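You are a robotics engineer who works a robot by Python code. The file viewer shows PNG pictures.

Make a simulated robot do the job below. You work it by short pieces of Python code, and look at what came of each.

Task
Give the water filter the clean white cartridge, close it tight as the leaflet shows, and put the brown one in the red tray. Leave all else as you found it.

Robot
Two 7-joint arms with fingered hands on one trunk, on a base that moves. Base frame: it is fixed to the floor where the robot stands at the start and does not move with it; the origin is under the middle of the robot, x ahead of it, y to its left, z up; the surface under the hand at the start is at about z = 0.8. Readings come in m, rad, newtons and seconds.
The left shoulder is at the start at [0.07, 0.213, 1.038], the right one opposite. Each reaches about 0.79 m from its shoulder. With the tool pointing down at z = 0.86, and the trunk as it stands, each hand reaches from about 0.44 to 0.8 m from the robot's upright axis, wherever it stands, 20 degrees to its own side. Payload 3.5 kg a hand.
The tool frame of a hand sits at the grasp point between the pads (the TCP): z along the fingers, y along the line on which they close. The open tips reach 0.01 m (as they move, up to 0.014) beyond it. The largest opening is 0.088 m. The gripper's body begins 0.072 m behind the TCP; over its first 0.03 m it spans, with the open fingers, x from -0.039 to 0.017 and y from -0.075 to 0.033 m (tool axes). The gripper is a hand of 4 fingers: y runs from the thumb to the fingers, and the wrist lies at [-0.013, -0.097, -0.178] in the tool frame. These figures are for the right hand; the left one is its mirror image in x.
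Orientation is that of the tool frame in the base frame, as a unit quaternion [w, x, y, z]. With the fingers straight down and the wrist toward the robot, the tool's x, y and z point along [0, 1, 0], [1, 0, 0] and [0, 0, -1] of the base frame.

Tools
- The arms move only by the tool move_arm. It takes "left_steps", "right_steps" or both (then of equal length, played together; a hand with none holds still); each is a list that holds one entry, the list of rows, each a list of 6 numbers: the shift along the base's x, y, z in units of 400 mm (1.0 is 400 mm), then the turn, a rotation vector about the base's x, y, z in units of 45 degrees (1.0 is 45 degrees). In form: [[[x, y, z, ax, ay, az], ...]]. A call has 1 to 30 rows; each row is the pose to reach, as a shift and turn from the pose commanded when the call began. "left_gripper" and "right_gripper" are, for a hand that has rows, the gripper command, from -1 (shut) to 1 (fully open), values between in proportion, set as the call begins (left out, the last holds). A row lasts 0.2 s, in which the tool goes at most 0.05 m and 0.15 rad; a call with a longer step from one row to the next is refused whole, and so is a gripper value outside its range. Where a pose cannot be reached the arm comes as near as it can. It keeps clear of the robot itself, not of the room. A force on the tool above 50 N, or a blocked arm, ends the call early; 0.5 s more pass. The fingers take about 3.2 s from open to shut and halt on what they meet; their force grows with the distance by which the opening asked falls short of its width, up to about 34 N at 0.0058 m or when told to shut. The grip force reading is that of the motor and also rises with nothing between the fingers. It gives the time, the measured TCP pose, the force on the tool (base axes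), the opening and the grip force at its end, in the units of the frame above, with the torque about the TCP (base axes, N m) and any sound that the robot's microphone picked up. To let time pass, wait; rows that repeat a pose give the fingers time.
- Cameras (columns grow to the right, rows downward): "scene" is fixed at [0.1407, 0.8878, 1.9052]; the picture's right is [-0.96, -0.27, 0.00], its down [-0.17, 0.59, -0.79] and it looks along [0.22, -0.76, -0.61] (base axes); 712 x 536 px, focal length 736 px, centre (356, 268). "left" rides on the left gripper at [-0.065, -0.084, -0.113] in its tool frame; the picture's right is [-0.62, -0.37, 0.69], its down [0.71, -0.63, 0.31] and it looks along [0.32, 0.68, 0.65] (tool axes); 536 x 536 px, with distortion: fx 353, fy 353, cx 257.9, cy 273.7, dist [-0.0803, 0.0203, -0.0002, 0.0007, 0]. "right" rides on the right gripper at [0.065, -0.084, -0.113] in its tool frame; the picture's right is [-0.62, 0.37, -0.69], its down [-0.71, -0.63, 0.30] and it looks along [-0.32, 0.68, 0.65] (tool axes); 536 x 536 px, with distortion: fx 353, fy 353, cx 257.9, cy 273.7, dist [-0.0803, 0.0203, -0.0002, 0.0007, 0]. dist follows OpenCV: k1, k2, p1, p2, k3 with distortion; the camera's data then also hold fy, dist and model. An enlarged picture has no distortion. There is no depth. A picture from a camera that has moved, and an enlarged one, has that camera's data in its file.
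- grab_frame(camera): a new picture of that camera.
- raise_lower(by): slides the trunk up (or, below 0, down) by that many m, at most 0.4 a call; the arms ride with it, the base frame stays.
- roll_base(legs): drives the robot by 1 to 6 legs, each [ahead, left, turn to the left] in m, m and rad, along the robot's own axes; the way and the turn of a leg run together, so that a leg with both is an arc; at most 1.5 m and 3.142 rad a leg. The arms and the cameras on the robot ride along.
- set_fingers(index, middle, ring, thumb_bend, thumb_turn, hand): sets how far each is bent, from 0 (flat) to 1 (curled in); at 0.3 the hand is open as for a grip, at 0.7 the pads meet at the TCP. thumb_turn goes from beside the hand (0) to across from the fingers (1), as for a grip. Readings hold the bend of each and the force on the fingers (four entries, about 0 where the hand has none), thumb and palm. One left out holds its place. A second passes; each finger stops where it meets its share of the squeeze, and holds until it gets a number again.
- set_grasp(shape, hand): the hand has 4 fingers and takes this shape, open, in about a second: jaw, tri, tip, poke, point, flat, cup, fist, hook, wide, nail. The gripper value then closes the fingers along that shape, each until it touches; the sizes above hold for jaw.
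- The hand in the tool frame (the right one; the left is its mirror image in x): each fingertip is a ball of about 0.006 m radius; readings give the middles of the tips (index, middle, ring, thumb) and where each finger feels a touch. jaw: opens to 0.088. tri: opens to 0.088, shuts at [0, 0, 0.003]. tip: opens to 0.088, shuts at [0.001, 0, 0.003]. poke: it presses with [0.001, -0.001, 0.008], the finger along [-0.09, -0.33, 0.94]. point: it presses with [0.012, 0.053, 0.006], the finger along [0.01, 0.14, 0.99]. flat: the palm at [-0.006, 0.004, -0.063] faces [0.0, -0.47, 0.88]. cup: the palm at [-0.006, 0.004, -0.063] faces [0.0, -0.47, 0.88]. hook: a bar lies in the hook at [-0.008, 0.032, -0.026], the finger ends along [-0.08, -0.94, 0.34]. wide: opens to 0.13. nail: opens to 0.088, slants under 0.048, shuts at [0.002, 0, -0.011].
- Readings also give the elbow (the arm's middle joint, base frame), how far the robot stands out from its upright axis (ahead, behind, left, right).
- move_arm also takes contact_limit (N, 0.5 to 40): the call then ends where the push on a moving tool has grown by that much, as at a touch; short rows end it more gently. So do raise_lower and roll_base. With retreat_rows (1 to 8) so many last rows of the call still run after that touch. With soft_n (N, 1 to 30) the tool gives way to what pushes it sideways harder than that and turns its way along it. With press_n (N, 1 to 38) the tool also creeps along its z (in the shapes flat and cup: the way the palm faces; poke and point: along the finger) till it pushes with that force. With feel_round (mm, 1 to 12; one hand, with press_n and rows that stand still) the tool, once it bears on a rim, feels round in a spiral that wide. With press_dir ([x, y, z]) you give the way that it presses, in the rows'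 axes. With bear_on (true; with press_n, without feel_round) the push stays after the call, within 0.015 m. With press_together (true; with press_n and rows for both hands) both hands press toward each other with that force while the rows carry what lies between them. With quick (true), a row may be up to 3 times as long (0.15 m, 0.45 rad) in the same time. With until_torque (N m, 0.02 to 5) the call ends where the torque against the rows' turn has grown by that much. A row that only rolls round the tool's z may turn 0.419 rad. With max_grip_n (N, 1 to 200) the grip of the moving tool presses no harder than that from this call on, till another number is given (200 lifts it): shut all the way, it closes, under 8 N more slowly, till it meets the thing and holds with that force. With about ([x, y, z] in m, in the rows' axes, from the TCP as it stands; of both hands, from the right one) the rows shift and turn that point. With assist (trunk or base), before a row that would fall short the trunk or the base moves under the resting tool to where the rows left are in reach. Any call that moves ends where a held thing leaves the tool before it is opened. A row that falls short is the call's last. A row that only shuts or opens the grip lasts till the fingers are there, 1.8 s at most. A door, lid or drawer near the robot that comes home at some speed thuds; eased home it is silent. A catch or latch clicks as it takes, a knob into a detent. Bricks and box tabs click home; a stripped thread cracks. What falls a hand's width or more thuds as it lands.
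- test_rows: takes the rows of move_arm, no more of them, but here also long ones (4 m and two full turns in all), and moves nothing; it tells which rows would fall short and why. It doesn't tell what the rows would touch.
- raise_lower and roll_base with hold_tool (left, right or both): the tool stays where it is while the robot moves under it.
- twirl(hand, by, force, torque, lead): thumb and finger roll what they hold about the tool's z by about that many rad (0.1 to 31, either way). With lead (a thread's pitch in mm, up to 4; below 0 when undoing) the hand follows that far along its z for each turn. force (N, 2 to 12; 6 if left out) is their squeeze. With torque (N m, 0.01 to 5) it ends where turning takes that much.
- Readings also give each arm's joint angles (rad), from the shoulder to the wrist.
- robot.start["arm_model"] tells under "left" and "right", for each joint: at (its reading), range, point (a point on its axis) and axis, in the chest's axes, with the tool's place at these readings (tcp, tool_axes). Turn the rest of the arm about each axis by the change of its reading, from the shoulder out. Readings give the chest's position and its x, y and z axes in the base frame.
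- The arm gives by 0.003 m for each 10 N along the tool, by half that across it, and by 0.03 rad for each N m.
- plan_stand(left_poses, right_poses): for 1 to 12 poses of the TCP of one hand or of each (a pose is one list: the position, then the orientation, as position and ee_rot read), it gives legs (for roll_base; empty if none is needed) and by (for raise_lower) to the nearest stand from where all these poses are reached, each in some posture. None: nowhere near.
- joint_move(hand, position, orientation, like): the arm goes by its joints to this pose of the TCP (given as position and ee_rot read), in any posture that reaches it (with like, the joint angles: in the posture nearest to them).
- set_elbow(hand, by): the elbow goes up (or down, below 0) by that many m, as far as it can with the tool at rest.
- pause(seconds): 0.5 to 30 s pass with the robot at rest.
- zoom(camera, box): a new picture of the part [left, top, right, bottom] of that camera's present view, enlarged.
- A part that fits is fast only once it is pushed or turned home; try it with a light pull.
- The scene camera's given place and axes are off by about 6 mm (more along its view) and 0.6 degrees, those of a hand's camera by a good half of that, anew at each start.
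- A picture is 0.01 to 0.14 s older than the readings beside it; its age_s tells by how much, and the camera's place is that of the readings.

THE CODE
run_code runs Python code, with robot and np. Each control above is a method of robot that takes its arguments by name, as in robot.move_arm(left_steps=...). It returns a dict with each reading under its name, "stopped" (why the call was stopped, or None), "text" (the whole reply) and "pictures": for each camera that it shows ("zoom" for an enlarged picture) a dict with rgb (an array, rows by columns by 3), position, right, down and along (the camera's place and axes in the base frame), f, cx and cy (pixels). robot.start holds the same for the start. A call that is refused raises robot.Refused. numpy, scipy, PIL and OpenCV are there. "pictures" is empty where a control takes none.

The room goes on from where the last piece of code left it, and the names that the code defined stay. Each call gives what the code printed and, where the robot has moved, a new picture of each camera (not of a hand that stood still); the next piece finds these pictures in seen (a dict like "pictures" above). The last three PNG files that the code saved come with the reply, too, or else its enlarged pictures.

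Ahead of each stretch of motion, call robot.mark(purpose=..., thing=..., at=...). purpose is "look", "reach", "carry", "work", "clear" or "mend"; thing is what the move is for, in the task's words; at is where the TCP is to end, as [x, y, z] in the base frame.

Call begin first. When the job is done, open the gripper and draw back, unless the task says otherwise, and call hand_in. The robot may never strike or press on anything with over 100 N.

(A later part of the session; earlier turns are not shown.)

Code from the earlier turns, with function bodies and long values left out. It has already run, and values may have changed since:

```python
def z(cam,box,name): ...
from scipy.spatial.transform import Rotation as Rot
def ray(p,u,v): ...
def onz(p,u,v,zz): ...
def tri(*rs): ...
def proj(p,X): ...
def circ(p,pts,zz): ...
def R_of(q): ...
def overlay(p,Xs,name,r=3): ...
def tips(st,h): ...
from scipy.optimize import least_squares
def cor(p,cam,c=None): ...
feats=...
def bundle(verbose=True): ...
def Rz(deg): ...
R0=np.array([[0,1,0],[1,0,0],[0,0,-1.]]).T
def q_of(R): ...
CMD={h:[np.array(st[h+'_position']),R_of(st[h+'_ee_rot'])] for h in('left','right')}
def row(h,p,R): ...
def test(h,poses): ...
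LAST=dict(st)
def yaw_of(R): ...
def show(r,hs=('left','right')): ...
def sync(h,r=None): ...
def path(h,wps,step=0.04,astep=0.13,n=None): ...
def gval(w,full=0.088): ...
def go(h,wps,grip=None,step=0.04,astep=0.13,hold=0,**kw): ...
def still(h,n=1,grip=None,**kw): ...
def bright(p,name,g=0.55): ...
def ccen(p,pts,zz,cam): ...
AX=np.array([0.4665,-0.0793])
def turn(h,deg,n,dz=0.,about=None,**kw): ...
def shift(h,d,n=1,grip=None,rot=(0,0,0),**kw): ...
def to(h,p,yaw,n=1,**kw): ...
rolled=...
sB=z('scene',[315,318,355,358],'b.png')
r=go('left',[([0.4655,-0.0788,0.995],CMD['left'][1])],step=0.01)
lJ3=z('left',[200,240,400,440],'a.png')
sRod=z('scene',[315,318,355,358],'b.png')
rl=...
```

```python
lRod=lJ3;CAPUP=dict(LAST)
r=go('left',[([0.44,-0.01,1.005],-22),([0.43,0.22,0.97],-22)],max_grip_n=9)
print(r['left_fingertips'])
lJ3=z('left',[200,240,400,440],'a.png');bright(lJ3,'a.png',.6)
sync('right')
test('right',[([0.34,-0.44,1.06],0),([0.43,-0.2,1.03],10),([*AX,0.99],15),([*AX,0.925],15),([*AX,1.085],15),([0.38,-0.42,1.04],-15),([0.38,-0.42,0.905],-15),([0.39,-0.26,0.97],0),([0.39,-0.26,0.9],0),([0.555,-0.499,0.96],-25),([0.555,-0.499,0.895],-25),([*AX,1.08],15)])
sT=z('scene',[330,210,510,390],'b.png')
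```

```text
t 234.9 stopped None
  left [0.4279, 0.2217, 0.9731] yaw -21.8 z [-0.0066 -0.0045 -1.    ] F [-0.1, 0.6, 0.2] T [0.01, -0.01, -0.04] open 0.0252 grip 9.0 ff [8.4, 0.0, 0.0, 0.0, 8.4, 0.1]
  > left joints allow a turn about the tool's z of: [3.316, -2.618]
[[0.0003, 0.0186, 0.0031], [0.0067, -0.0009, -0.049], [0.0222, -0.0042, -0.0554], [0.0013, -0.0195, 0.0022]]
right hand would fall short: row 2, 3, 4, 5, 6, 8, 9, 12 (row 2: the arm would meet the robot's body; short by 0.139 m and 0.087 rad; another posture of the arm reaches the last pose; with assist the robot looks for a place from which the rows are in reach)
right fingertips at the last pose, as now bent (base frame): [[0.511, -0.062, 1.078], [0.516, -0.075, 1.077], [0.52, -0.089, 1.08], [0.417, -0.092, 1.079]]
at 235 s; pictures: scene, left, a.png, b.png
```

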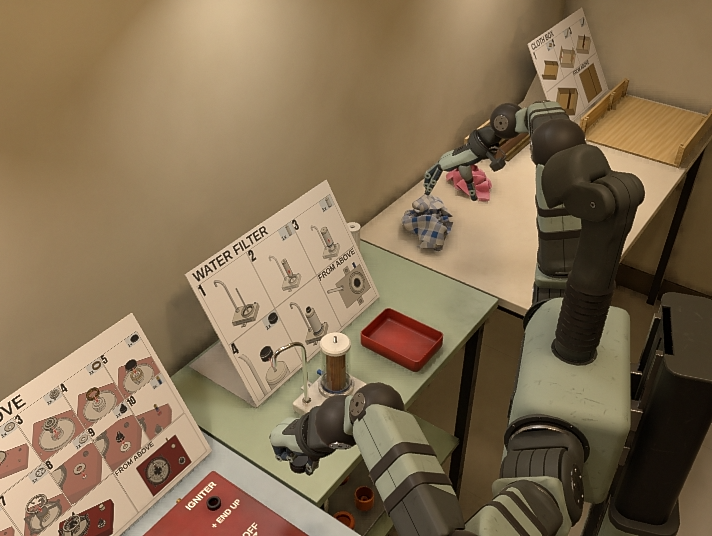

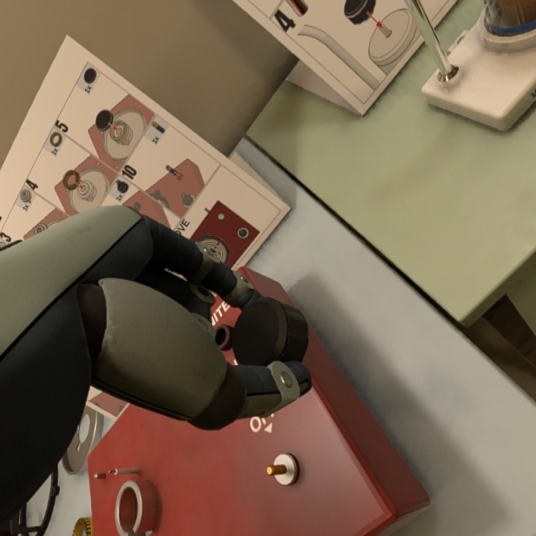

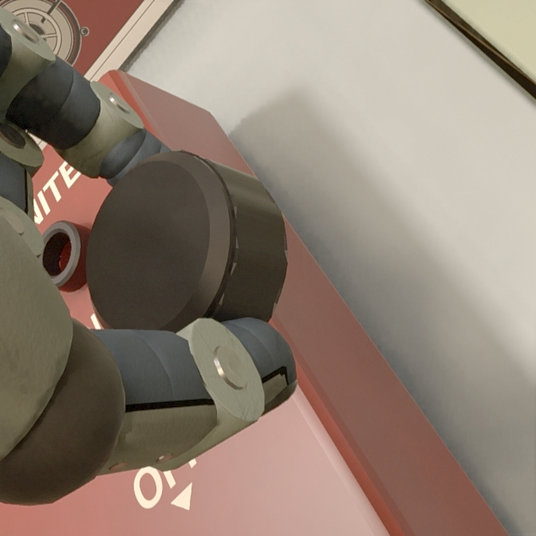

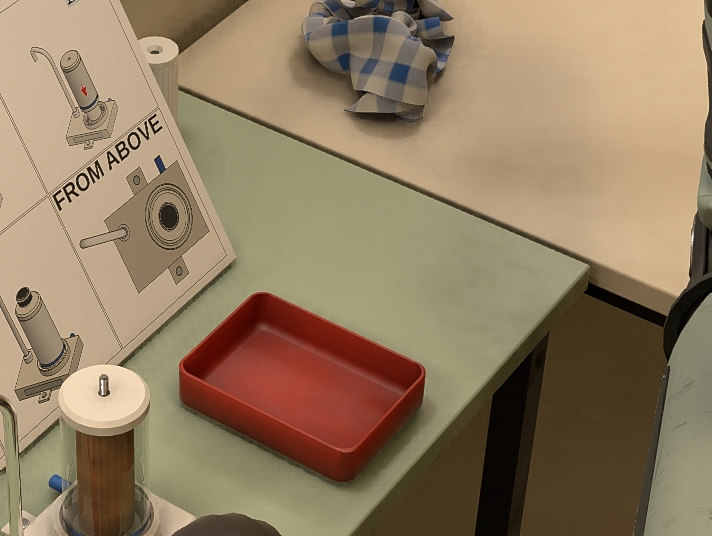

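```python
sTc=cor(sT,'scene')
print('tray rim',[onz(sTc,u,v,0.83) for u,v in [(175,367),(259,288),(430,367),(347,455)]])
print('table corner',onz(sTc,589,265,0.8))
def t1(h,poses):
    r=robot.test_rows(**{h+'_steps':[[row(h,p,Rz(y)@R0 if np.isscalar(y) else y) for p,y in poses]]});return r['text'].splitlines()[0][:330]
for y in (0,20,35,50):
    for mid in ([0.43,-0.36,1.02],[0.40,-0.30,1.0]):
        print(y,mid,t1('right',[(mid,y*0.6),([*AX,0.99],y),([*AX,0.925],y),([*AX,1.085],y)]))
```

```text
tray rim [array([ 0.4626, -0.232 ,  0.83  ]), array([ 0.4261, -0.3334,  0.83  ]), array([ 0.2864, -0.2833,  0.83  ]), array([ 0.3245, -0.1797,  0.83  ])]
table corner [ 0.1931 -0.4664  0.8   ]
0 [0.43, -0.36, 1.02] right hand would fall short: row 2, 3, 4 (row 2: the arm would meet the robot's body; short by 0.246 m and 0.0 rad; another posture of the arm reaches the last pose; with assist the robot looks for a place from which the rows are in reach)
0 [0.4, -0.3, 1.0] right hand would fall short: row 1, 2, 3, 4 (row 1: the arm would meet the robot's body; short by 0.056 m and 0.0 rad; another posture of the arm reaches the last pose; with assist the robot looks for a place from which the rows are in reach)
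20 [0.43, -0.36, 1.02] right hand would fall short: row 2, 3, 4 (row 2: the arm would meet the robot's body; short by 0.197 m and 0.087 rad; another posture of the arm reaches the last pose; with assist the robot looks for a place from which the rows are in reach)
20 [0.4, -0.3, 1.0] right hand would fall short: row 2, 3, 4 (row 2: the arm would meet the robot's body; short by 0.226 m and 0.14 rad; another posture of the arm reaches the last pose; with assist the robot looks for a place from which the rows are in reach)
35 [0.43, -0.36, 1.02] right hand would fall short: row 2 (row 2: the arm would meet the robot's body; short by 0.164 m and 0.14 rad; another posture of the arm reaches the last pose; with assist the robot looks for a place from which the rows are in reach)
35 [0.4, -0.3, 1.0] right hand would fall short: row 2, 4 (row 2: the arm would meet the robot's body; short by 0.194 m and 0.209 rad; another posture of the arm reaches the last pose; with assist the robot looks for a place from which the rows are in reach)
50 [0.43, -0.36, 1.02] every row is in reach
50 [0.4, -0.3, 1.0] every row is in reach
at 235 s; pictures: scene
```

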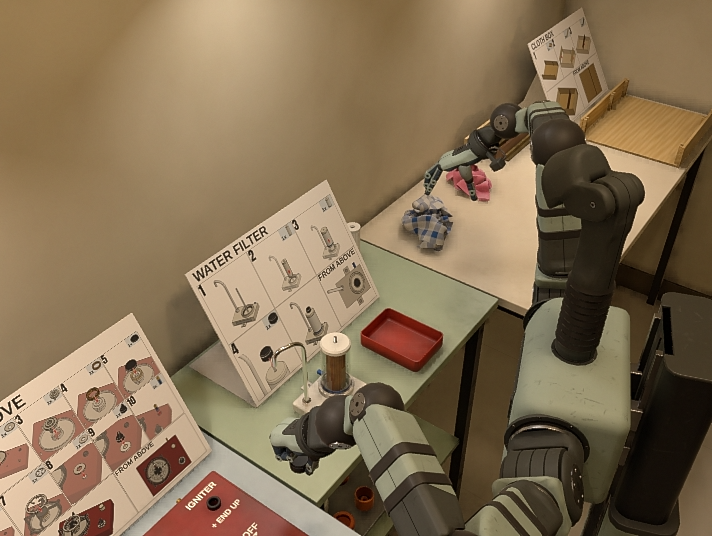

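```python
AM=robot.start['arm_model']
def fk(h,q):
    m=AM[h];R=np.eye(3);t=np.zeros(3);pts=[]
    for i in range(7):
        p=np.array(m['point'][i]);Ri=Rot.from_rotvec(np.array(m['axis'][i])*(q[i]-m['at'][i])).as_matrix()
        pts.append(R@p+t)
        t=R@(p-Ri@p)+t;R=R@Ri
    C=np.array(LAST['chest axes']).T;c0=np.array(LAST['chest position'])
    return C@(R@np.array(m['tcp'])+t)+c0,C@R@np.array(m['tool_axes']).T,np.array(pts)@C.T+c0
def ik(h,p,R,q0,ez=None):
    rg=np.array(AM[h]['range'])
    def f(q):
        pp,RR,pts=fk(h,q)
        r=np.r_[(pp-p)*10,Rot.from_matrix(RR@R.T).as_rotvec()]
        return np.r_[r,(pts[3][2]-ez)*0.05] if ez else np.r_[r,(q-q0)*1e-3]
    s=least_squares(f,np.clip(q0,rg[:,0]+1e-3,rg[:,1]-1e-3),bounds=(rg[:,0],rg[:,1]))
    return s.x,np.linalg.norm(s.fun[:6]),fk(h,s.x)[2][3]
print(LAST['left_joint angles'],LAST['left_elbow'],fk('left',LAST['left_joint angles'])[0])
q0=np.array(LAST['right_joint angles'])
for p,y in [([*AX,0.925],20),([*AX,1.08],20),([*AX,0.925],50),([*AX,1.08],50),([0.39,-0.262,0.9],20),([0.38,-0.42,0.905],0),([0.555,-0.499,0.895],-10)]:
    print(p,y)
    q=q0
    for ez in (1.3,1.25,1.2,1.15,1.1):
        q,e,el=ik('right',np.array(p),Rz(y)@R0,q,ez);print('   ',q.round(2),round(e,4),el.round(3))
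```

```text
[2.705, 1.054, 0.937, 2.243, 1.075, -0.192, -0.726] [0.1555, 0.4575, 1.1807] [0.4256 0.2228 0.974 ]
[np.float64(0.4665), np.float64(-0.0793), 0.925] 20
    [ 2.89 -0.34  0.03  2.15 -0.39 -0.03  0.03] 0.0 [ 0.166 -0.113  1.3  ]
    [ 2.89 -0.4  -0.02  2.15 -0.47 -0.02  0.05] 0.0 [ 0.164 -0.097  1.294]
    [ 2.89 -0.4  -0.02  2.15 -0.47 -0.02  0.05] 0.0 [ 0.164 -0.097  1.294]
    [ 2.89 -0.4  -0.02  2.15 -0.47 -0.02  0.05] 0.0 [ 0.164 -0.097  1.294]
    [ 2.89 -0.4  -0.02  2.15 -0.47 -0.02  0.05] 0.0 [ 0.164 -0.097  1.294]
[np.float64(0.4665), np.float64(-0.0793), 1.08] 20
    [ 2.97 -0.4  -0.35  1.71 -1.01 -0.56  0.34] 0.1426 [ 0.144 -0.106  1.304]
    [ 2.97 -0.4  -0.35  1.71 -1.01 -0.56  0.34] 0.1426 [ 0.144 -0.106  1.304]
    [ 2.97 -0.4  -0.35  1.71 -1.01 -0.56  0.34] 0.1426 [ 0.144 -0.106  1.304]
    [ 2.97 -0.4  -0.35  1.71 -1.01 -0.56  0.34] 0.1426 [ 0.144 -0.106  1.304]
    [ 2.97 -0.4  -0.35  1.71 -1.01 -0.56  0.34] 0.1426 [ 0.144 -0.106  1.304]
[np.float64(0.4665), np.float64(-0.0793), 0.925] 50
    [ 2.76 -0.06  0.01  2.04 -0.53 -0.21 -0.58] 0.0 [ 0.206 -0.194  1.3  ]
    [ 2.69 -0.4  -0.34  2.01 -1.   -0.11 -0.44] 0.0 [ 0.214 -0.105  1.274]
    [ 2.69 -0.4  -0.34  2.01 -1.   -0.11 -0.44] 0.0 [ 0.214 -0.105  1.274]
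    [ 2.69 -0.4  -0.34  2.01 -1.   -0.11 -0.44] 0.0 [ 0.214 -0.105  1.274]
    [ 2.69 -0.4  -0.34  2.01 -1.   -0.11 -0.44] 0.0001 [ 0.214 -0.105  1.274]
[np.float64(0.4665), np.float64(-0.0793), 1.08] 50
    [ 2.87 -0.38 -0.48  1.66 -1.3  -0.44 -0.05] 0.0 [ 0.169 -0.116  1.3  ]
    [ 2.85 -0.4  -0.53  1.65 -1.34 -0.42 -0.03] 0.0 [ 0.172 -0.11   1.296]
    [ 2.85 -0.4  -0.53  1.65 -1.34 -0.42 -0.03] 0.0 [ 0.172 -0.11   1.296]
    [ 2.85 -0.4  -0.53  1.65 -1.34 -0.42 -0.03] 0.0 [ 0.172 -0.11   1.296]
    [ 2.85 -0.4  -0.53  1.65 -1.34 -0.42 -0.03] 0.0001 [ 0.172 -0.11   1.296]
[0.39, -0.262, 0.9] 20
    [ 2.74 -0.17 -0.78  2.44 -0.91 -0.   -0.72] 0.0 [ 0.204 -0.182  1.3  ]
    [ 2.46 -0.37 -1.1   2.43 -1.33  0.02 -0.7 ] 0.0 [ 0.26 -0.13  1.25]
    [ 2.37 -0.4  -1.2   2.43 -1.44  0.02 -0.7 ] 0.0001 [ 0.273 -0.121  1.233]
    [ 2.37 -0.4  -1.2   2.43 -1.44  0.02 -0.7 ] 0.0001 [ 0.273 -0.121  1.233]
    [ 2.37 -0.4  -1.2   2.43 -1.44  0.02 -0.7 ] 0.0002 [ 0.273 -0.121  1.233]
[0.38, -0.42, 0.905] 0
    [ 2.77  0.16 -1.01  2.22 -0.75 -0.1  -0.68] 0.0 [ 0.188 -0.283  1.3  ]
    [ 2.4   0.   -1.32  2.19 -1.27 -0.01 -0.6 ] 0.0 [ 0.274 -0.241  1.25 ]
    [ 2.24 -0.02 -1.46  2.17 -1.47  0.04 -0.57] 0.0 [ 0.303 -0.234  1.219]
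    [ 2.24 -0.02 -1.46  2.17 -1.47  0.04 -0.57] 0.0 [ 0.303 -0.234  1.219]
    [ 2.24 -0.02 -1.46  2.17 -1.47  0.04 -0.57] 0.0001 [ 0.303 -0.234  1.219]
[0.555, -0.499, 0.895] -10
    [ 2.48  0.48 -0.49  1.43 -0.28 -0.33 -0.33] 0.0 [ 0.246 -0.359  1.225]
    [ 2.48  0.48 -0.49  1.43 -0.28 -0.33 -0.33] 0.0 [ 0.246 -0.359  1.225]
    [ 2.58  0.78 -0.04  1.43  0.31 -0.33 -0.74] 0.0 [ 0.204 -0.42   1.2  ]
    [ 2.48  1.03  0.45  1.36  0.75 -0.2  -1.05] 0.0 [ 0.19  -0.458  1.15 ]
    [ 2.13  1.17  1.11  1.29  1.06 -0.01 -1.28] 0.0 [ 0.193 -0.474  1.1  ]
at 235 s; pictures: none, as the robot has not moved
```

```python
def ik3(h,p,R,q3,q0):
    rg=np.array(AM[h]['range'])
    def f(q):
        pp,RR,pts=fk(h,q)
        return np.r_[(pp-p)*10,Rot.from_matrix(RR@R.T).as_rotvec(),(q[2]-q3)]
    s=least_squares(f,np.clip(q0,rg[:,0]+1e-3,rg[:,1]-1e-3),bounds=(rg[:,0],rg[:,1]))
    return s.x,np.linalg.norm(s.fun),fk(h,s.x)[2][3]
def fam(p,y,dz=0):
    print(np.round(p,3),y,'trunk',dz)
    for q3 in (-1.2,-0.8,-0.4,0,0.4,0.8,1.2,1.6):
        q,e,el=ik3('right',np.array(p)-[0,0,dz],Rz(y)@R0,q3,np.array([2.6,0.3,q3,2,0,-0.3,-0.5]))
        if e<2e-3: print('   ',q.round(2),(el+[0,0,dz]).round(3))
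for p,y in [([*AX,0.925],30),([*AX,1.08],30),([*AX,1.08],50),([0.385,-0.26,0.9],30),([0.385,-0.26,0.9],0),([0.38,-0.42,0.905],0),([0.38,-0.42,0.905],30),([0.555,-0.499,0.895],-10)]:
    fam(p,y)
```

```text
[ 0.466 -0.079  0.925] 30 trunk 0
    [ 2.85 -0.25  0.    2.13 -0.46 -0.05 -0.19] [ 0.179 -0.138  1.303]
    [ 2.76  0.19  0.4   2.14  0.13 -0.08 -0.36] [ 0.202 -0.256  1.299]
    [ 2.54  0.49  0.8   2.12  0.6  -0.04 -0.49] [ 0.239 -0.332  1.249]
    [ 2.26  0.64  1.2   2.1   0.96  0.03 -0.59] [ 0.271 -0.367  1.191]
    [ 1.96  0.68  1.6   2.07  1.26  0.11 -0.65] [ 0.298 -0.375  1.133]
[ 0.466 -0.079  1.08 ] 30 trunk 0
    [ 2.85  0.42  0.8   1.85  0.63 -0.54 -0.5 ] [ 0.168 -0.313  1.299]
    [ 2.61  0.54  1.2   1.8   1.04 -0.44 -0.66] [ 0.215 -0.341  1.262]
    [ 2.34  0.57  1.6   1.74  1.38 -0.29 -0.77] [ 0.259 -0.346  1.222]
[ 0.466 -0.079  1.08 ] 50 trunk 0
    [ 2.9  -0.32 -0.4   1.68 -1.2  -0.49 -0.08] [ 0.162 -0.129  1.307]
    [ 2.95  0.28  0.4   1.8  -0.02 -0.72 -0.59] [ 0.151 -0.283  1.314]
    [ 2.78  0.5   0.8   1.78  0.51 -0.68 -0.83] [ 0.184 -0.334  1.283]
    [ 2.54  0.6   1.2   1.73  0.93 -0.59 -1.01] [ 0.224 -0.356  1.246]
    [ 2.29  0.62  1.6   1.67  1.28 -0.45 -1.14] [ 0.262 -0.359  1.208]
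[ 0.385 -0.26   0.9  ] 30 trunk 0
    [ 2.72 -0.11 -0.8   2.4  -0.97 -0.1  -0.89] [ 0.208 -0.2    1.3  ]
    [ 2.72  1.4   0.8   2.4   1.12 -0.09 -1.05] [ 0.116 -0.499  1.093]
    [ 2.37  1.44  1.2   2.4   1.2  -0.09 -1.06] [ 0.123 -0.501  1.078]
    [ 2.    1.45  1.6   2.39  1.26 -0.08 -1.06] [ 0.129 -0.501  1.066]
[ 0.385 -0.26   0.9  ] 0 trunk 0
[ 0.38  -0.42   0.905] 0 trunk 0
    [ 2.54  0.05 -1.2   2.2  -1.07 -0.05 -0.63] [ 0.244 -0.253  1.274]
[ 0.38  -0.42   0.905] 30 trunk 0
    [ 2.5   0.23 -1.2   1.96 -1.3  -0.32 -0.96] [ 0.245 -0.305  1.257]
    [ 2.03  1.69  1.6   1.94  1.41 -0.28 -1.74] [ 0.063 -0.508  1.036]
[ 0.555 -0.499  0.895] -10 trunk 0
    [ 2.07  0.16 -1.2   1.27 -1.1   0.02  0.26] [ 0.326 -0.285  1.166]
    [ 2.32  0.3  -0.8   1.38 -0.69 -0.23 -0.04] [ 0.285 -0.318  1.211]
    [ 2.52  0.54 -0.4   1.44 -0.15 -0.34 -0.42] [ 0.236 -0.372  1.224]
    [ 2.58  0.81  0.    1.42  0.36 -0.32 -0.77] [ 0.202 -0.425  1.196]
    [ 2.5   1.01  0.4   1.37  0.72 -0.21 -1.02] [ 0.191 -0.456  1.155]
    [ 2.31  1.13  0.8   1.32  0.94 -0.1  -1.19] [ 0.191 -0.469  1.121]
    [ 2.07  1.18  1.2   1.28  1.09  0.01 -1.3 ] [ 0.194 -0.475  1.094]
    [ 1.82  1.2   1.6   1.24  1.21  0.13 -1.4 ] [ 0.2   -0.476  1.071]
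at 235 s; pictures: none, as the robot has not moved
```

```python
for p,y in [([*AX,0.915],15),([*AX,1.0],15),([*AX,1.08],15),([0.39,-0.262,0.9],20),([0.39,-0.262,1.0],25),([0.43,-0.47,0.905],15),([0.43,-0.47,1.0],15),([0.42,-0.35,1.0],20),([0.556,-0.499,1.02],-10),([0.45,-0.42,1.04],10),([0.467,-0.18,0.905],15),([0.5,0.09,0.905],15)]:
    fam(p,y)
qh,e,el=ik3('right',np.array([*AX,1.02]),Rz(15)@R0,1.2,np.array([2.6,0.3,1.2,2,0,-0.3,-0.5]))
print(qh,e)
for s in np.linspace(0,1,11):
    p,R,pts=fk('right',q0+(qh-q0)*s);print(round(s,1),p,R[:,2],pts[3])
```

```text
[ 0.466 -0.079  0.915] 15 trunk 0
    [ 2.79  0.03  0.4   2.17  0.19 -0.   -0.01] [ 0.195 -0.208  1.306]
    [ 2.56  0.36  0.8   2.15  0.7   0.05 -0.14] [ 0.242 -0.297  1.263]
    [ 2.27  0.53  1.2   2.13  1.09  0.12 -0.24] [ 0.282 -0.338  1.202]
    [ 1.96  0.58  1.6   2.1   1.42  0.22 -0.3 ] [ 0.313 -0.349  1.138]
[ 0.466 -0.079  1.   ] 15 trunk 0
    [ 2.77  0.36  0.8   2.05  0.7  -0.24 -0.18] [ 0.192 -0.296  1.294]
    [ 2.49  0.51  1.2   2.01  1.1  -0.15 -0.29] [ 0.242 -0.333  1.246]
    [ 2.19  0.55  1.6   1.97  1.44 -0.03 -0.36] [ 0.286 -0.342  1.193]
[ 0.466 -0.079  1.08 ] 15 trunk 0
    [ 2.9   0.33  0.8   1.87  0.72 -0.5  -0.25] [ 0.158 -0.287  1.311]
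    [ 2.64  0.46  1.2   1.81  1.15 -0.37 -0.4 ] [ 0.212 -0.319  1.275]
[ 0.39  -0.262  0.9  ] 20 trunk 0
    [ 2.37 -0.4  -1.2   2.43 -1.44  0.02 -0.7 ] [ 0.273 -0.121  1.233]
    [ 2.72 -0.19 -0.8   2.44 -0.95 -0.   -0.72] [ 0.209 -0.177  1.297]
    [ 2.72  1.34  0.8   2.43  1.14  0.01 -0.83] [ 0.123 -0.495  1.108]
    [ 2.37  1.39  1.2   2.43  1.24  0.01 -0.84] [ 0.132 -0.497  1.088]
    [ 2.01  1.4   1.6   2.43  1.32  0.02 -0.84] [ 0.14  -0.498  1.072]
[ 0.39  -0.262  1.   ] 25 trunk 0
    [ 2.68  1.27  1.2   2.25  1.34 -0.33 -0.91] [ 0.13  -0.485  1.135]
[ 0.43  -0.47   0.905] 15 trunk 0
    [ 2.37  0.26 -1.2   1.72 -1.28 -0.17 -0.59] [ 0.27  -0.314  1.231]
    [ 2.83  0.51 -0.8   1.82 -0.54 -0.42 -0.88] [ 0.165 -0.373  1.268]
    [ 2.78  1.59  0.8   1.7   1.36 -0.12 -1.67] [ 0.094 -0.507  1.046]
    [ 2.37  1.58  1.2   1.7   1.36 -0.13 -1.66] [ 0.093 -0.507  1.047]
    [ 1.97  1.58  1.6   1.7   1.35 -0.13 -1.66] [ 0.092 -0.507  1.049]
[ 0.43 -0.47  1.  ] 15 trunk 0
    [ 2.61  0.23 -1.2   1.6  -1.26 -0.43 -0.42] [ 0.22  -0.304  1.276]
[ 0.42 -0.35  1.  ] 20 trunk 0
    [ 2.62 -0.14 -1.2   1.99 -1.33 -0.32 -0.48] [ 0.226 -0.198  1.289]
    [ 2.96  0.07 -0.8   2.04 -0.76 -0.47 -0.62] [ 0.141 -0.252  1.323]
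    [ 2.94  1.31  0.8   1.99  1.34 -0.32 -1.21] [ 0.108 -0.492  1.128]
    [ 2.62  1.36  1.2   1.97  1.46 -0.27 -1.24] [ 0.123 -0.495  1.11 ]
[ 0.556 -0.499  1.02 ] -10 trunk 0
    [ 2.31  0.22 -1.2   1.04 -1.17 -0.31  0.4 ] [ 0.284 -0.303  1.221]
    [ 2.53  0.3  -0.8   1.2  -0.7  -0.57  0.04] [ 0.245 -0.318  1.252]
    [ 2.69  0.47 -0.4   1.28 -0.09 -0.66 -0.39] [ 0.206 -0.354  1.259]
    [ 2.72  0.67 -0.    1.24  0.49 -0.62 -0.78] [ 0.19  -0.394  1.238]
    [ 2.63  0.82  0.4   1.15  0.9  -0.49 -1.08] [ 0.195 -0.42   1.207]
    [ 2.48  0.92  0.8   1.04  1.17 -0.31 -1.29] [ 0.206 -0.433  1.18 ]
    [ 2.3   0.96  1.2   0.93  1.36 -0.11 -1.44] [ 0.219 -0.438  1.157]
[ 0.45 -0.42  1.04] 10 trunk 0
    [ 2.63  0.02 -1.2   1.66 -1.27 -0.4  -0.21] [ 0.222 -0.246  1.29 ]
    [ 2.95  0.19 -0.8   1.75 -0.67 -0.6  -0.45] [ 0.145 -0.288  1.314]
    [ 2.9   1.19  0.8   1.63  1.4  -0.33 -1.34] [ 0.12  -0.479  1.157]
[ 0.467 -0.18   0.905] 15 trunk 0
    [ 2.74 -0.36 -0.4   2.22 -0.68  0.06 -0.16] [ 0.205 -0.118  1.284]
    [ 2.83  0.09  0.    2.23 -0.1   0.02 -0.29] [ 0.188 -0.239  1.308]
    [ 2.74  0.53  0.4   2.23  0.46  0.04 -0.41] [ 0.197 -0.351  1.267]
    [ 2.51  0.79  0.8   2.21  0.85  0.09 -0.5 ] [ 0.217 -0.406  1.206]
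    [ 2.23  0.91  1.2   2.2   1.12  0.14 -0.55] [ 0.236 -0.428  1.153]
    [ 1.92  0.94  1.6   2.18  1.35  0.19 -0.59] [ 0.254 -0.433  1.107]
[0.5   0.09  0.905] 15 trunk 0
    [ 2.5  -0.25  0.8   1.67  0.56 -0.17  0.14] [ 0.253 -0.12   1.251]
    [ 2.2  -0.06  1.2   1.59  1.04  0.02 -0.13] [ 0.313 -0.167  1.201]
    [ 1.89 -0.01  1.6   1.5   1.42  0.3  -0.32] [ 0.349 -0.18   1.131]
[ 2.5315  0.5048  1.2     1.9716  1.1103 -0.2049 -0.3085] 3.3859258934311814e-12
0.0 [ 0.3232 -0.4563  1.071 ] [ 0.0002  0.0001 -1.    ] [ 0.1268 -0.2374  1.3275]
0.1 [ 0.3716 -0.4361  1.0266] [-0.0793  0.032  -0.9963] [ 0.1458 -0.2502  1.3217]
0.2 [ 0.4117 -0.4034  0.9846] [-0.1495  0.0456 -0.9877] [ 0.1635 -0.2611  1.3146]
0.3 [ 0.4428 -0.3609  0.9488] [-0.2047  0.0436 -0.9779] [ 0.1795 -0.2706  1.3067]
0.4 [ 0.4648 -0.3119  0.9223] [-0.2407  0.0301 -0.9701] [ 0.1935 -0.2789  1.2986]
0.5 [ 0.4786 -0.26    0.9075] [-0.2546  0.0105 -0.967 ] [ 0.2054 -0.2866  1.2904]
0.6 [ 0.4855 -0.2088  0.9056] [-0.245  -0.0092 -0.9695] [ 0.2151 -0.2941  1.2826]
0.7 [ 0.4866 -0.1619  0.9171] [-0.2122 -0.0236 -0.9769] [ 0.2226 -0.3018  1.2751]
0.8 [ 0.4833 -0.1227  0.9413] [-0.1583 -0.0281 -0.987 ] [ 0.2281 -0.3104  1.2681]
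0.9 [ 0.4764 -0.0943  0.9764] [-0.0862 -0.0203 -0.9961] [ 0.2317 -0.32    1.2612]
1.0 [ 0.4665 -0.0793  1.02  ] [-0. -0. -1.] [ 0.2334 -0.3308  1.2542]
at 235 s; pictures: none, as the robot has not moved
```

```python
def seq(dz,y=15,mid=[0.47,-0.36,1.05]):
    L=[(mid,y*.6),([*AX,0.99],y),([*AX,0.925],y),([*AX,1.08],y),([0.42,-0.46,1.0],0),([0.42,-0.46,0.905],0),([0.42,-0.46,1.0],0),([*AX,0.99],y),([*AX,0.915],y),([*AX,1.07],y),([0.39,-0.262,1.0],y),([0.39,-0.262,0.9],y),([0.39,-0.262,0.98],y),([0.556,-0.499,0.97],-15),([0.556,-0.499,0.895],-15),([0.53,-0.499,1.05],-15),([*AX,1.08],y)]
    return [(np.array(p)-[0,0,dz],yy) for p,yy in L]
for dz in (0.0,0.08,0.15,0.2):
    for y in (15,25):
        print(dz,y,t1('right',seq(dz,y)))
for p,y in [([*AX,0.915],15),([*AX,1.08],15),([0.39,-0.262,0.9],15),([0.39,-0.262,1.0],15),([0.42,-0.46,0.905],0),([0.42,-0.46,1.0],0)]:
    fam(p,y,0.15)
```

```text
0.0 15 right hand would fall short: row 2, 3, 4, 5, 8, 9, 10, 11, 17 (row 2: the arm would meet the robot's body; short by 0.203 m and 0.07 rad; another posture of the arm reaches the last pose; with assist the robot looks for a place from which the rows are in reach)
0.0 25 right hand would fall short: row 2, 3, 5, 6, 7, 8 (row 2: the arm would meet the robot's body; short by 0.178 m and 0.105 rad; another posture of the arm reaches the last pose; with assist the robot looks for a place from which the rows are in reach)
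0.08 15 right hand would fall short: row 2, 5 (row 2: the arm would meet the robot's body; short by 0.201 m and 0.07 rad; another posture of the arm reaches the last pose; with assist the robot looks for a place from which the rows are in reach)
0.08 25 right hand would fall short: row 2, 5 (row 2: the arm would meet the robot's body; short by 0.133 m and 0.07 rad; another posture of the arm reaches the last pose; with assist the robot looks for a place from which the rows are in reach)
0.15 15 right hand would fall short: row 2 (row 2: the arm would meet the robot's body; short by 0.154 m and 0.052 rad; another posture of the arm reaches the last pose; with assist the robot looks for a place from which the rows are in reach)
0.15 25 every row is in reach
0.2 15 right hand would fall short: row 2 (row 2: the arm would meet the robot's body; short by 0.037 m and 0.017 rad; another posture of the arm reaches the last pose; with assist the robot looks for a place from which the rows are in reach)
0.2 25 every row is in reach
[ 0.466 -0.079  0.915] 15 trunk 0.15
    [ 2.3   0.    0.4   2.13  0.27  0.44 -0.05] [ 0.307 -0.201  1.365]
    [ 2.07  0.36  0.8   2.11  0.71  0.5  -0.24] [ 0.328 -0.297  1.305]
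    [ 1.77  0.54  1.2   2.09  1.03  0.59 -0.38] [ 0.333 -0.341  1.231]
    [ 1.47  0.6   1.6   2.07  1.3   0.68 -0.48] [ 0.328 -0.355  1.162]
[ 0.466 -0.079  1.08 ] 15 trunk 0.15
    [ 2.83  0.03  0.4   2.16  0.18 -0.05 -0.01] [ 0.184 -0.21   1.461]
    [ 2.6   0.36  0.8   2.14  0.7  -0.   -0.15] [ 0.232 -0.297  1.42 ]
    [ 2.31  0.53  1.2   2.11  1.09  0.07 -0.24] [ 0.275 -0.338  1.361]
    [ 2.    0.58  1.6   2.08  1.42  0.17 -0.3 ] [ 0.308 -0.348  1.299]
[ 0.39  -0.262  0.9  ] 15 trunk 0.15
    [ 2.04 -0.16 -0.8   2.37 -1.23  0.58 -0.83] [ 0.341 -0.185  1.304]
    [ 2.34  0.3  -0.4   2.39 -0.59  0.52 -0.91] [ 0.288 -0.309  1.364]
    [ 2.49  0.93 -0.    2.39  0.16  0.51 -1.02] [ 0.199 -0.448  1.311]
    [ 2.34  1.28  0.4   2.39  0.57  0.52 -1.08] [ 0.157 -0.491  1.236]
    [ 2.03  1.39  0.8   2.38  0.72  0.53 -1.1 ] [ 0.144 -0.498  1.203]
    [ 1.68  1.43  1.2   2.38  0.8   0.54 -1.11] [ 0.139 -0.5    1.185]
    [ 1.31  1.44  1.6   2.38  0.86  0.54 -1.12] [ 0.135 -0.501  1.171]
[ 0.39  -0.262  1.   ] 15 trunk 0.15
    [ 2.51 -0.19 -0.8   2.47 -1.01  0.23 -0.72] [ 0.259 -0.176  1.413]
    [ 2.82  0.26 -0.4   2.48 -0.33  0.22 -0.74] [ 0.185 -0.298  1.447]
    [ 2.96  0.88 -0.    2.48  0.45  0.22 -0.77] [ 0.131 -0.439  1.368]
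    [ 2.82  1.24  0.4   2.48  0.9   0.23 -0.78] [ 0.129 -0.487  1.281]
    [ 2.51  1.36  0.8   2.47  1.08  0.23 -0.79] [ 0.134 -0.496  1.243]
    [ 2.16  1.4   1.2   2.47  1.18  0.24 -0.79] [ 0.138 -0.498  1.222]
    [ 1.8   1.41  1.6   2.47  1.25  0.24 -0.79] [ 0.142 -0.499  1.206]
[ 0.42  -0.46   0.905] 0 trunk 0.15
    [ 1.81  0.17 -1.2   1.83 -1.39  0.47 -0.46] [ 0.35  -0.288  1.245]
    [ 2.26  0.46 -0.8   1.91 -0.8   0.2  -0.71] [ 0.278 -0.362  1.335]
    [ 2.26  1.74  0.8   1.9   0.88  0.23 -1.49] [ 0.059 -0.506  1.153]
    [ 1.78  1.69  1.2   1.91  0.78  0.19 -1.44] [ 0.062 -0.508  1.176]
    [ 1.32  1.68  1.6   1.92  0.72  0.18 -1.41] [ 0.065 -0.508  1.19 ]
[ 0.42 -0.46  1.  ] 0 trunk 0.15
    [ 2.22  0.16 -1.2   1.93 -1.22  0.13 -0.5 ] [ 0.305 -0.285  1.353]
    [ 2.71  0.46 -0.8   2.   -0.51 -0.07 -0.74] [ 0.195 -0.361  1.411]
    [ 2.7   1.74  0.8   1.92  1.32  0.17 -1.38] [ 0.076 -0.506  1.153]
    [ 2.22  1.69  1.2   1.93  1.22  0.13 -1.35] [ 0.068 -0.508  1.174]
    [ 1.76  1.68  1.6   1.94  1.16  0.1  -1.33] [ 0.065 -0.508  1.188]
at 235 s; pictures: scene
```

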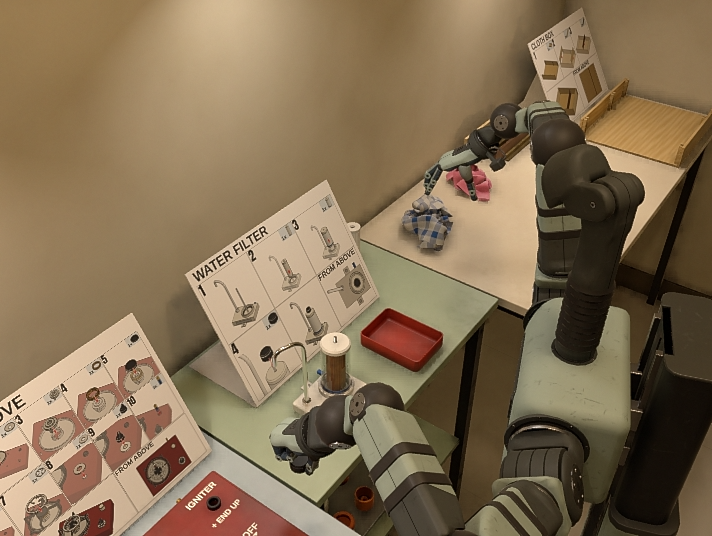

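```python
robot.mark(purpose='reach',thing='clear housing of the water filter',at=[0.4665,-0.0793,0.93])
r=robot.raise_lower(by=0.15,hold_tool='both');show(r);sync('left');sync('right')
r=robot.set_grasp(shape='tri',hand='right');show(r,('right',));sync('right')
print(r['right_fingertips'],r['right_joint angles'],r['right_elbow'],r['chest position'])
def tpath(h,wps,**kw):
    pr=path(h,wps,**kw)
    r=robot.test_rows(**{h+'_steps':[[row(h,p,R) for p,R in pr]]});return len(pr),r['text'].splitlines()[0][:300]
for wps in ([([0.44,-0.33,1.04],18),([0.465,-0.16,1.01],25),([*AX,0.985],15)],[([0.44,-0.33,1.04],18),([0.465,-0.16,1.01],25),([*AX,0.985],25)],[([0.43,-0.33,1.03],25),([0.465,-0.16,1.0],32),([*AX,0.985],20)]):
    print(tpath('right',wps))
```

```text
t 237.8 stopped None
  left [0.4296, 0.2217, 0.9728] yaw -21.9 z [ 0.0022 -0.0033 -1.    ] F [-0.5, 0.1, 0.2] T [0.04, 0.01, 0.01] open 0.0245 grip 8.7 ff [8.1, 0.0, 0.0, 0.1, 8.2, 0.0]
  right [0.3264, -0.4577, 1.068] yaw 0.2 z [-0.0028  0.0028 -1.    ] F [0.8, -0.5, -0.7] T [0.0, -0.02, -0.03] open 0.0878 grip 0.0 ff [0.0, 0.0, 0.1, 0.0, 0.0, 0.0]
t 238.7 stopped None
  right [0.3256, -0.4578, 1.0688] yaw 0.2 z [ 0.  0. -1.] F [-0.8, 0.5, 0.5] T [0.03, 0.0, 0.02] open 0.0864 grip 0.0 ff [0.0, 0.1, 0.0, 0.0, 0.0, 0.0]
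[[0.0064, 0.0495, 0.0017], [-0.007, 0.05, 0.0031], [-0.0212, -0.0061, -0.0425], [0.0002, -0.0505, 0.001]] [2.728, 0.175, -1.333, 2.217, -1.011, -0.215, -0.82] [0.1918, -0.2928, 1.4462] [0.0027, 0.0006, 1.1853]
(12, 'every row is in reach')
(12, 'every row is in reach')
(12, 'every row is in reach')
at 239 s; pictures: scene
```

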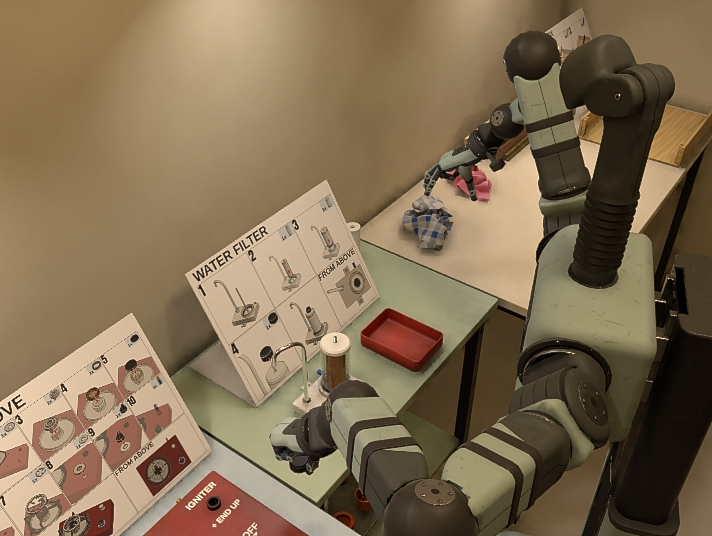

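```python
r=go('right',[([0.44,-0.33,1.04],12),([0.465,-0.16,1.01],18),([*AX,0.985],15)]) if 'every' in tpath('right',[([0.44,-0.33,1.04],12),([0.465,-0.16,1.01],18),([*AX,0.985],15)])[1] else go('right',[([0.44,-0.33,1.04],18),([0.465,-0.16,1.01],25),([*AX,0.985],15)])
print(r['right_joint angles'],r['right_elbow'])
rA=z('right',[60,260,300,500],'a.png')
sK=z('scene',[290,290,390,390],'b.png')
```

```text
t 242.1 stopped None
  right [0.465, -0.0781, 0.9869] yaw 15.0 z [-0.004 -0.002 -1.   ] F [0.6, -0.2, 0.3] T [0.01, -0.05, -0.02] open 0.0864 grip 0.1 ff [0.0, 0.0, 0.0, 0.0, 0.0, 0.0]
  > right joints allow a turn about the tool's z of: [0.175, -3.665]
[2.642, -0.211, 0.23, 2.203, -0.033, 0.241, 0.068] [0.2323, -0.1432, 1.4225]
at 242 s; pictures: scene, right, a.png, b.png
```

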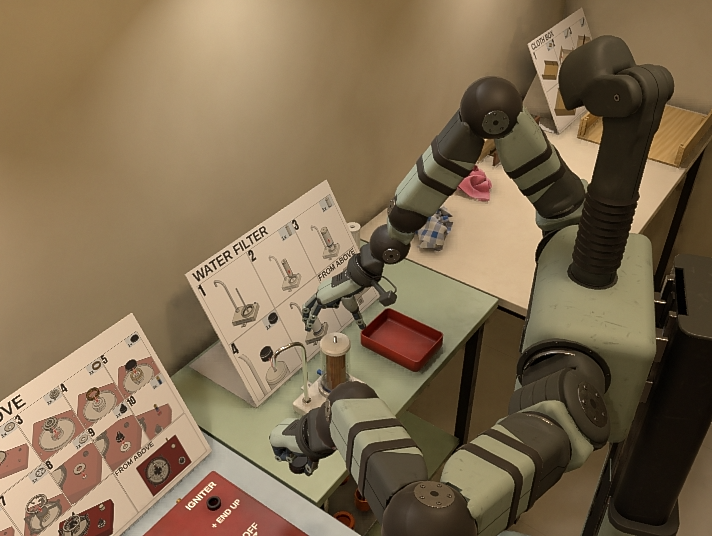

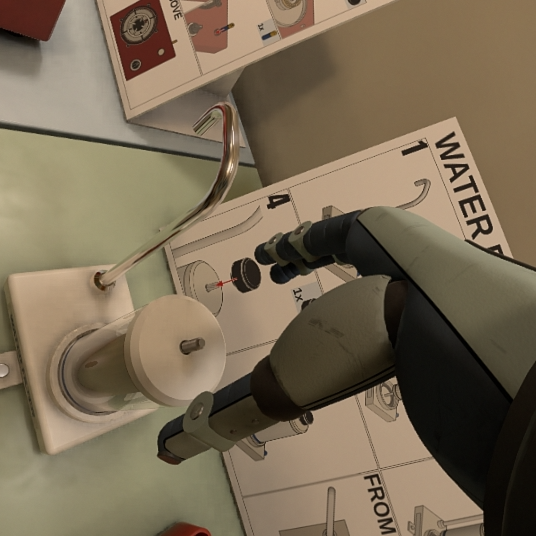

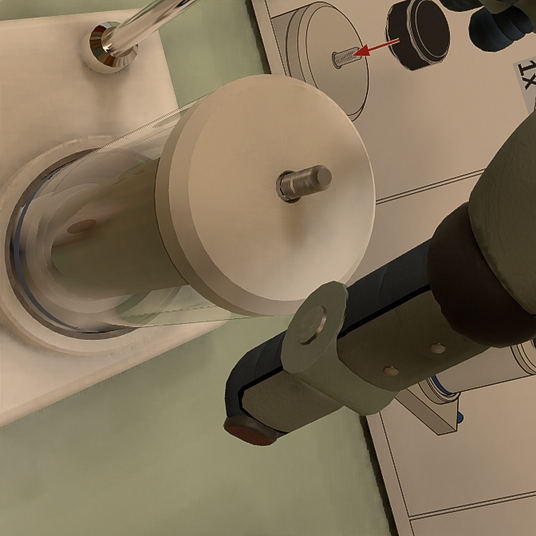

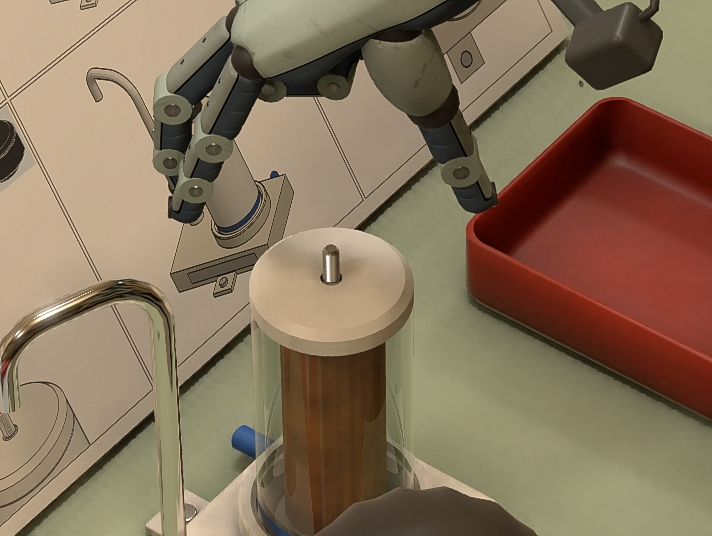

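```python
S2=dict(seen)
feats['rod']=[('right',rA,(324,177)),('scene',sRod,(360,245))]
feats['hole']=[('right',rA,(289,187)),('scene',sRod,(361,320.5)),('left',lRod,(355,311))]
feats['ltl'].append(('right',S2['right'],(456,117)))
feats['bolt'].append(('right',S2['right'],(2,370.5)))
P=bundle()
print('hole by right cam',onz(cor(rA,'right'),289,187,P['hole'][2]))
```

```text
{'scene': array([-0.0033,  0.0004,  0.0009,  0.005 , -0.0054, -0.0041]), 'left': array([0.0009, 0.0006, 0.0044, 0.0017, 0.0009, 0.0009]), 'right': array([-0.0002,  0.0024, -0.0012,  0.0013,  0.002 ,  0.0002])} rms 0.5009045440358232 max 1.487243149357476
{'cart': array([ 0.5556, -0.498 ,  0.9138]), 'spb': array([ 0.5084, -0.023 ,  0.828 ]), 'c1': array([0.4544, 0.0137, 0.8141]), 'c2': array([ 0.5347, -0.0161,  0.8172]), 'lc': array([0.6055, 0.0009, 0.8003]), 'ltl': array([ 0.7461, -0.0512,  1.065 ]), 'ltr': array([ 0.599 , -0.4435,  1.0662]), 'cap': array([ 0.4668, -0.0797,  0.964 ]), 'bolt': array([ 0.4193, -0.0397,  0.8057]), 'lbr': array([ 0.4616, -0.3913,  0.8046]), 'rod': array([ 0.4656, -0.0786,  0.9573]), 'hole': array([ 0.466 , -0.0788,  0.9424])}
hole by right cam [ 0.466  -0.0786  0.9424]
at 242 s; pictures: none, as the robot has not moved
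```

```python
AX=np.array([0.4662,-0.0789])
r=go('right',[([*AX,0.930],15)],grip=gval(0.074),step=0.02)
r=still('right',2,grip=-1,max_grip_n=18)
print(r['right_fingertips'])
rB=z('right',[60,200,360,500],'a.png')
sK=z('scene',[290,290,390,390],'b.png')
```

```text
t 243.4 stopped None
  right [0.4651, -0.0782, 0.932] yaw 15.0 z [-0.0028 -0.0004 -1.    ] F [-0.3, -0.7, 0.0] T [-0.01, -0.01, 0.0] open 0.0758 grip 0.1 ff [0.0, 0.0, 0.0, 0.0, 0.0, 0.0]
  > right joints allow a turn about the tool's z of: [0.175, -3.491]
t 245.5 stopped None
  right [0.4654, -0.0786, 0.9319] yaw 15.0 z [-0.004 -0.002 -1.   ] F [0.3, 0.1, 0.5] T [0.0, 0.02, -0.03] open 0.048 grip 17.8 ff [9.1, 8.2, 0.0, 0.0, 17.2, 0.0]
  > right joints allow a turn about the tool's z of: [0.175, -3.491]
[[0.0067, 0.0305, 0.0027], [-0.0074, 0.0312, 0.0033], [-0.0225, -0.0057, -0.0519], [-0.0004, -0.0323, 0.0024]]
at 245 s; pictures: scene, right, a.png, b.png
```

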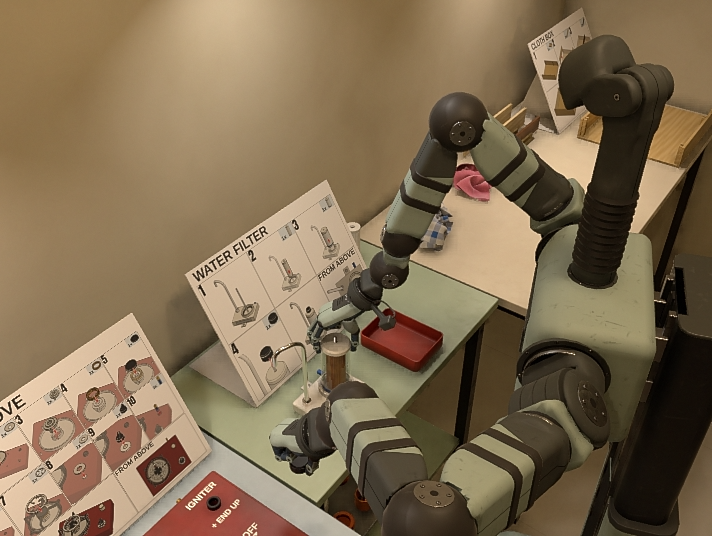

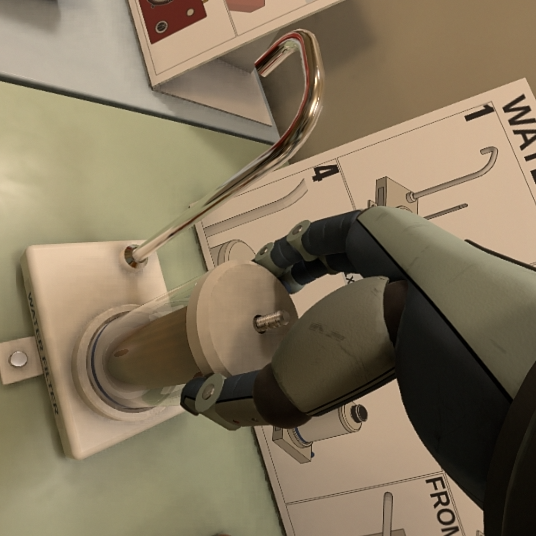

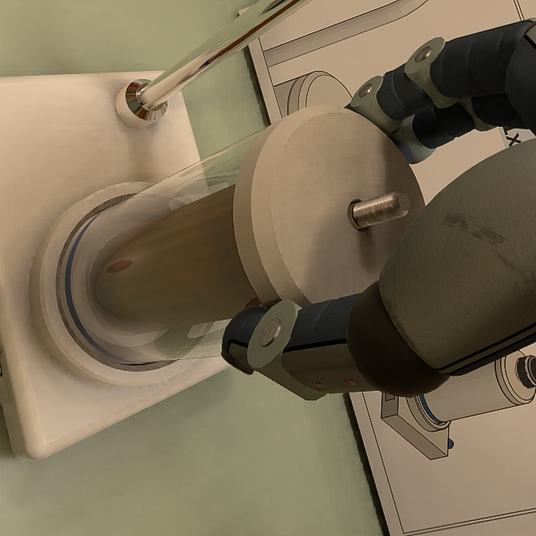

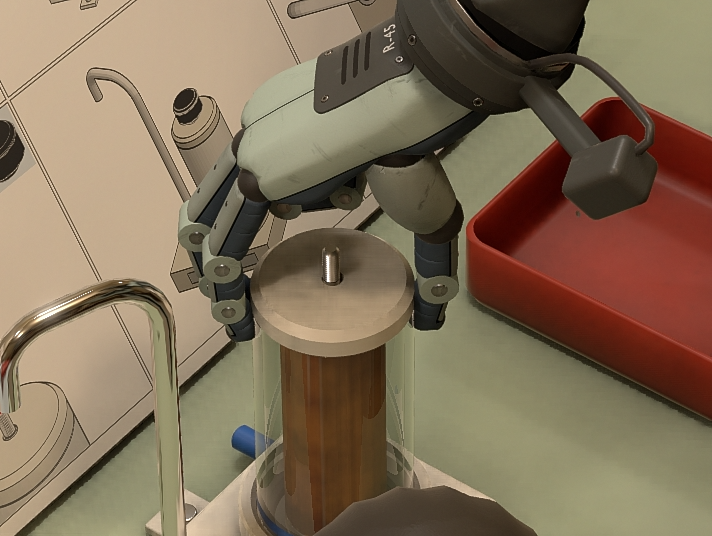

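```python
HSEAT=dict(LAST);hseat_r=rB;hseat_s=sK;HSEAT_cmd=[CMD['right'][0].copy(),CMD['right'][1].copy()]
hseat_base=z('right',[60,280,220,440],'c.png')
robot.mark(purpose='work',thing='clear housing of the water filter',at=[0.4662,-0.0789,0.96])
r=go('right',[([*AX,0.958],15)],step=0.005)
print(r['right_fingertips'])
rB=z('right',[60,200,360,500],'a.png')
sK=z('scene',[290,290,390,390],'b.png')
print(tpath('right',[([*AX,1.095],15)],step=0.02))
```

```text
t 247.4 stopped None
  right [0.465, -0.0774, 0.9593] yaw 15.0 z [-0.004 -0.002 -1.   ] F [0.4, -0.5, -1.6] T [-0.02, 0.0, -0.01] open 0.048 grip 17.9 ff [8.7, 8.6, 0.1, 0.0, 17.1, 0.0]
  > right joints allow a turn about the tool's z of: [0.175, -3.491]
[[0.0089, 0.0313, 0.0027], [-0.0074, 0.0312, 0.0033], [-0.0215, -0.0049, -0.0552], [-0.0004, -0.0323, 0.0024]]
(8, 'every row is in reach')
at 247 s; pictures: scene, right, c.png, a.png, b.png
```

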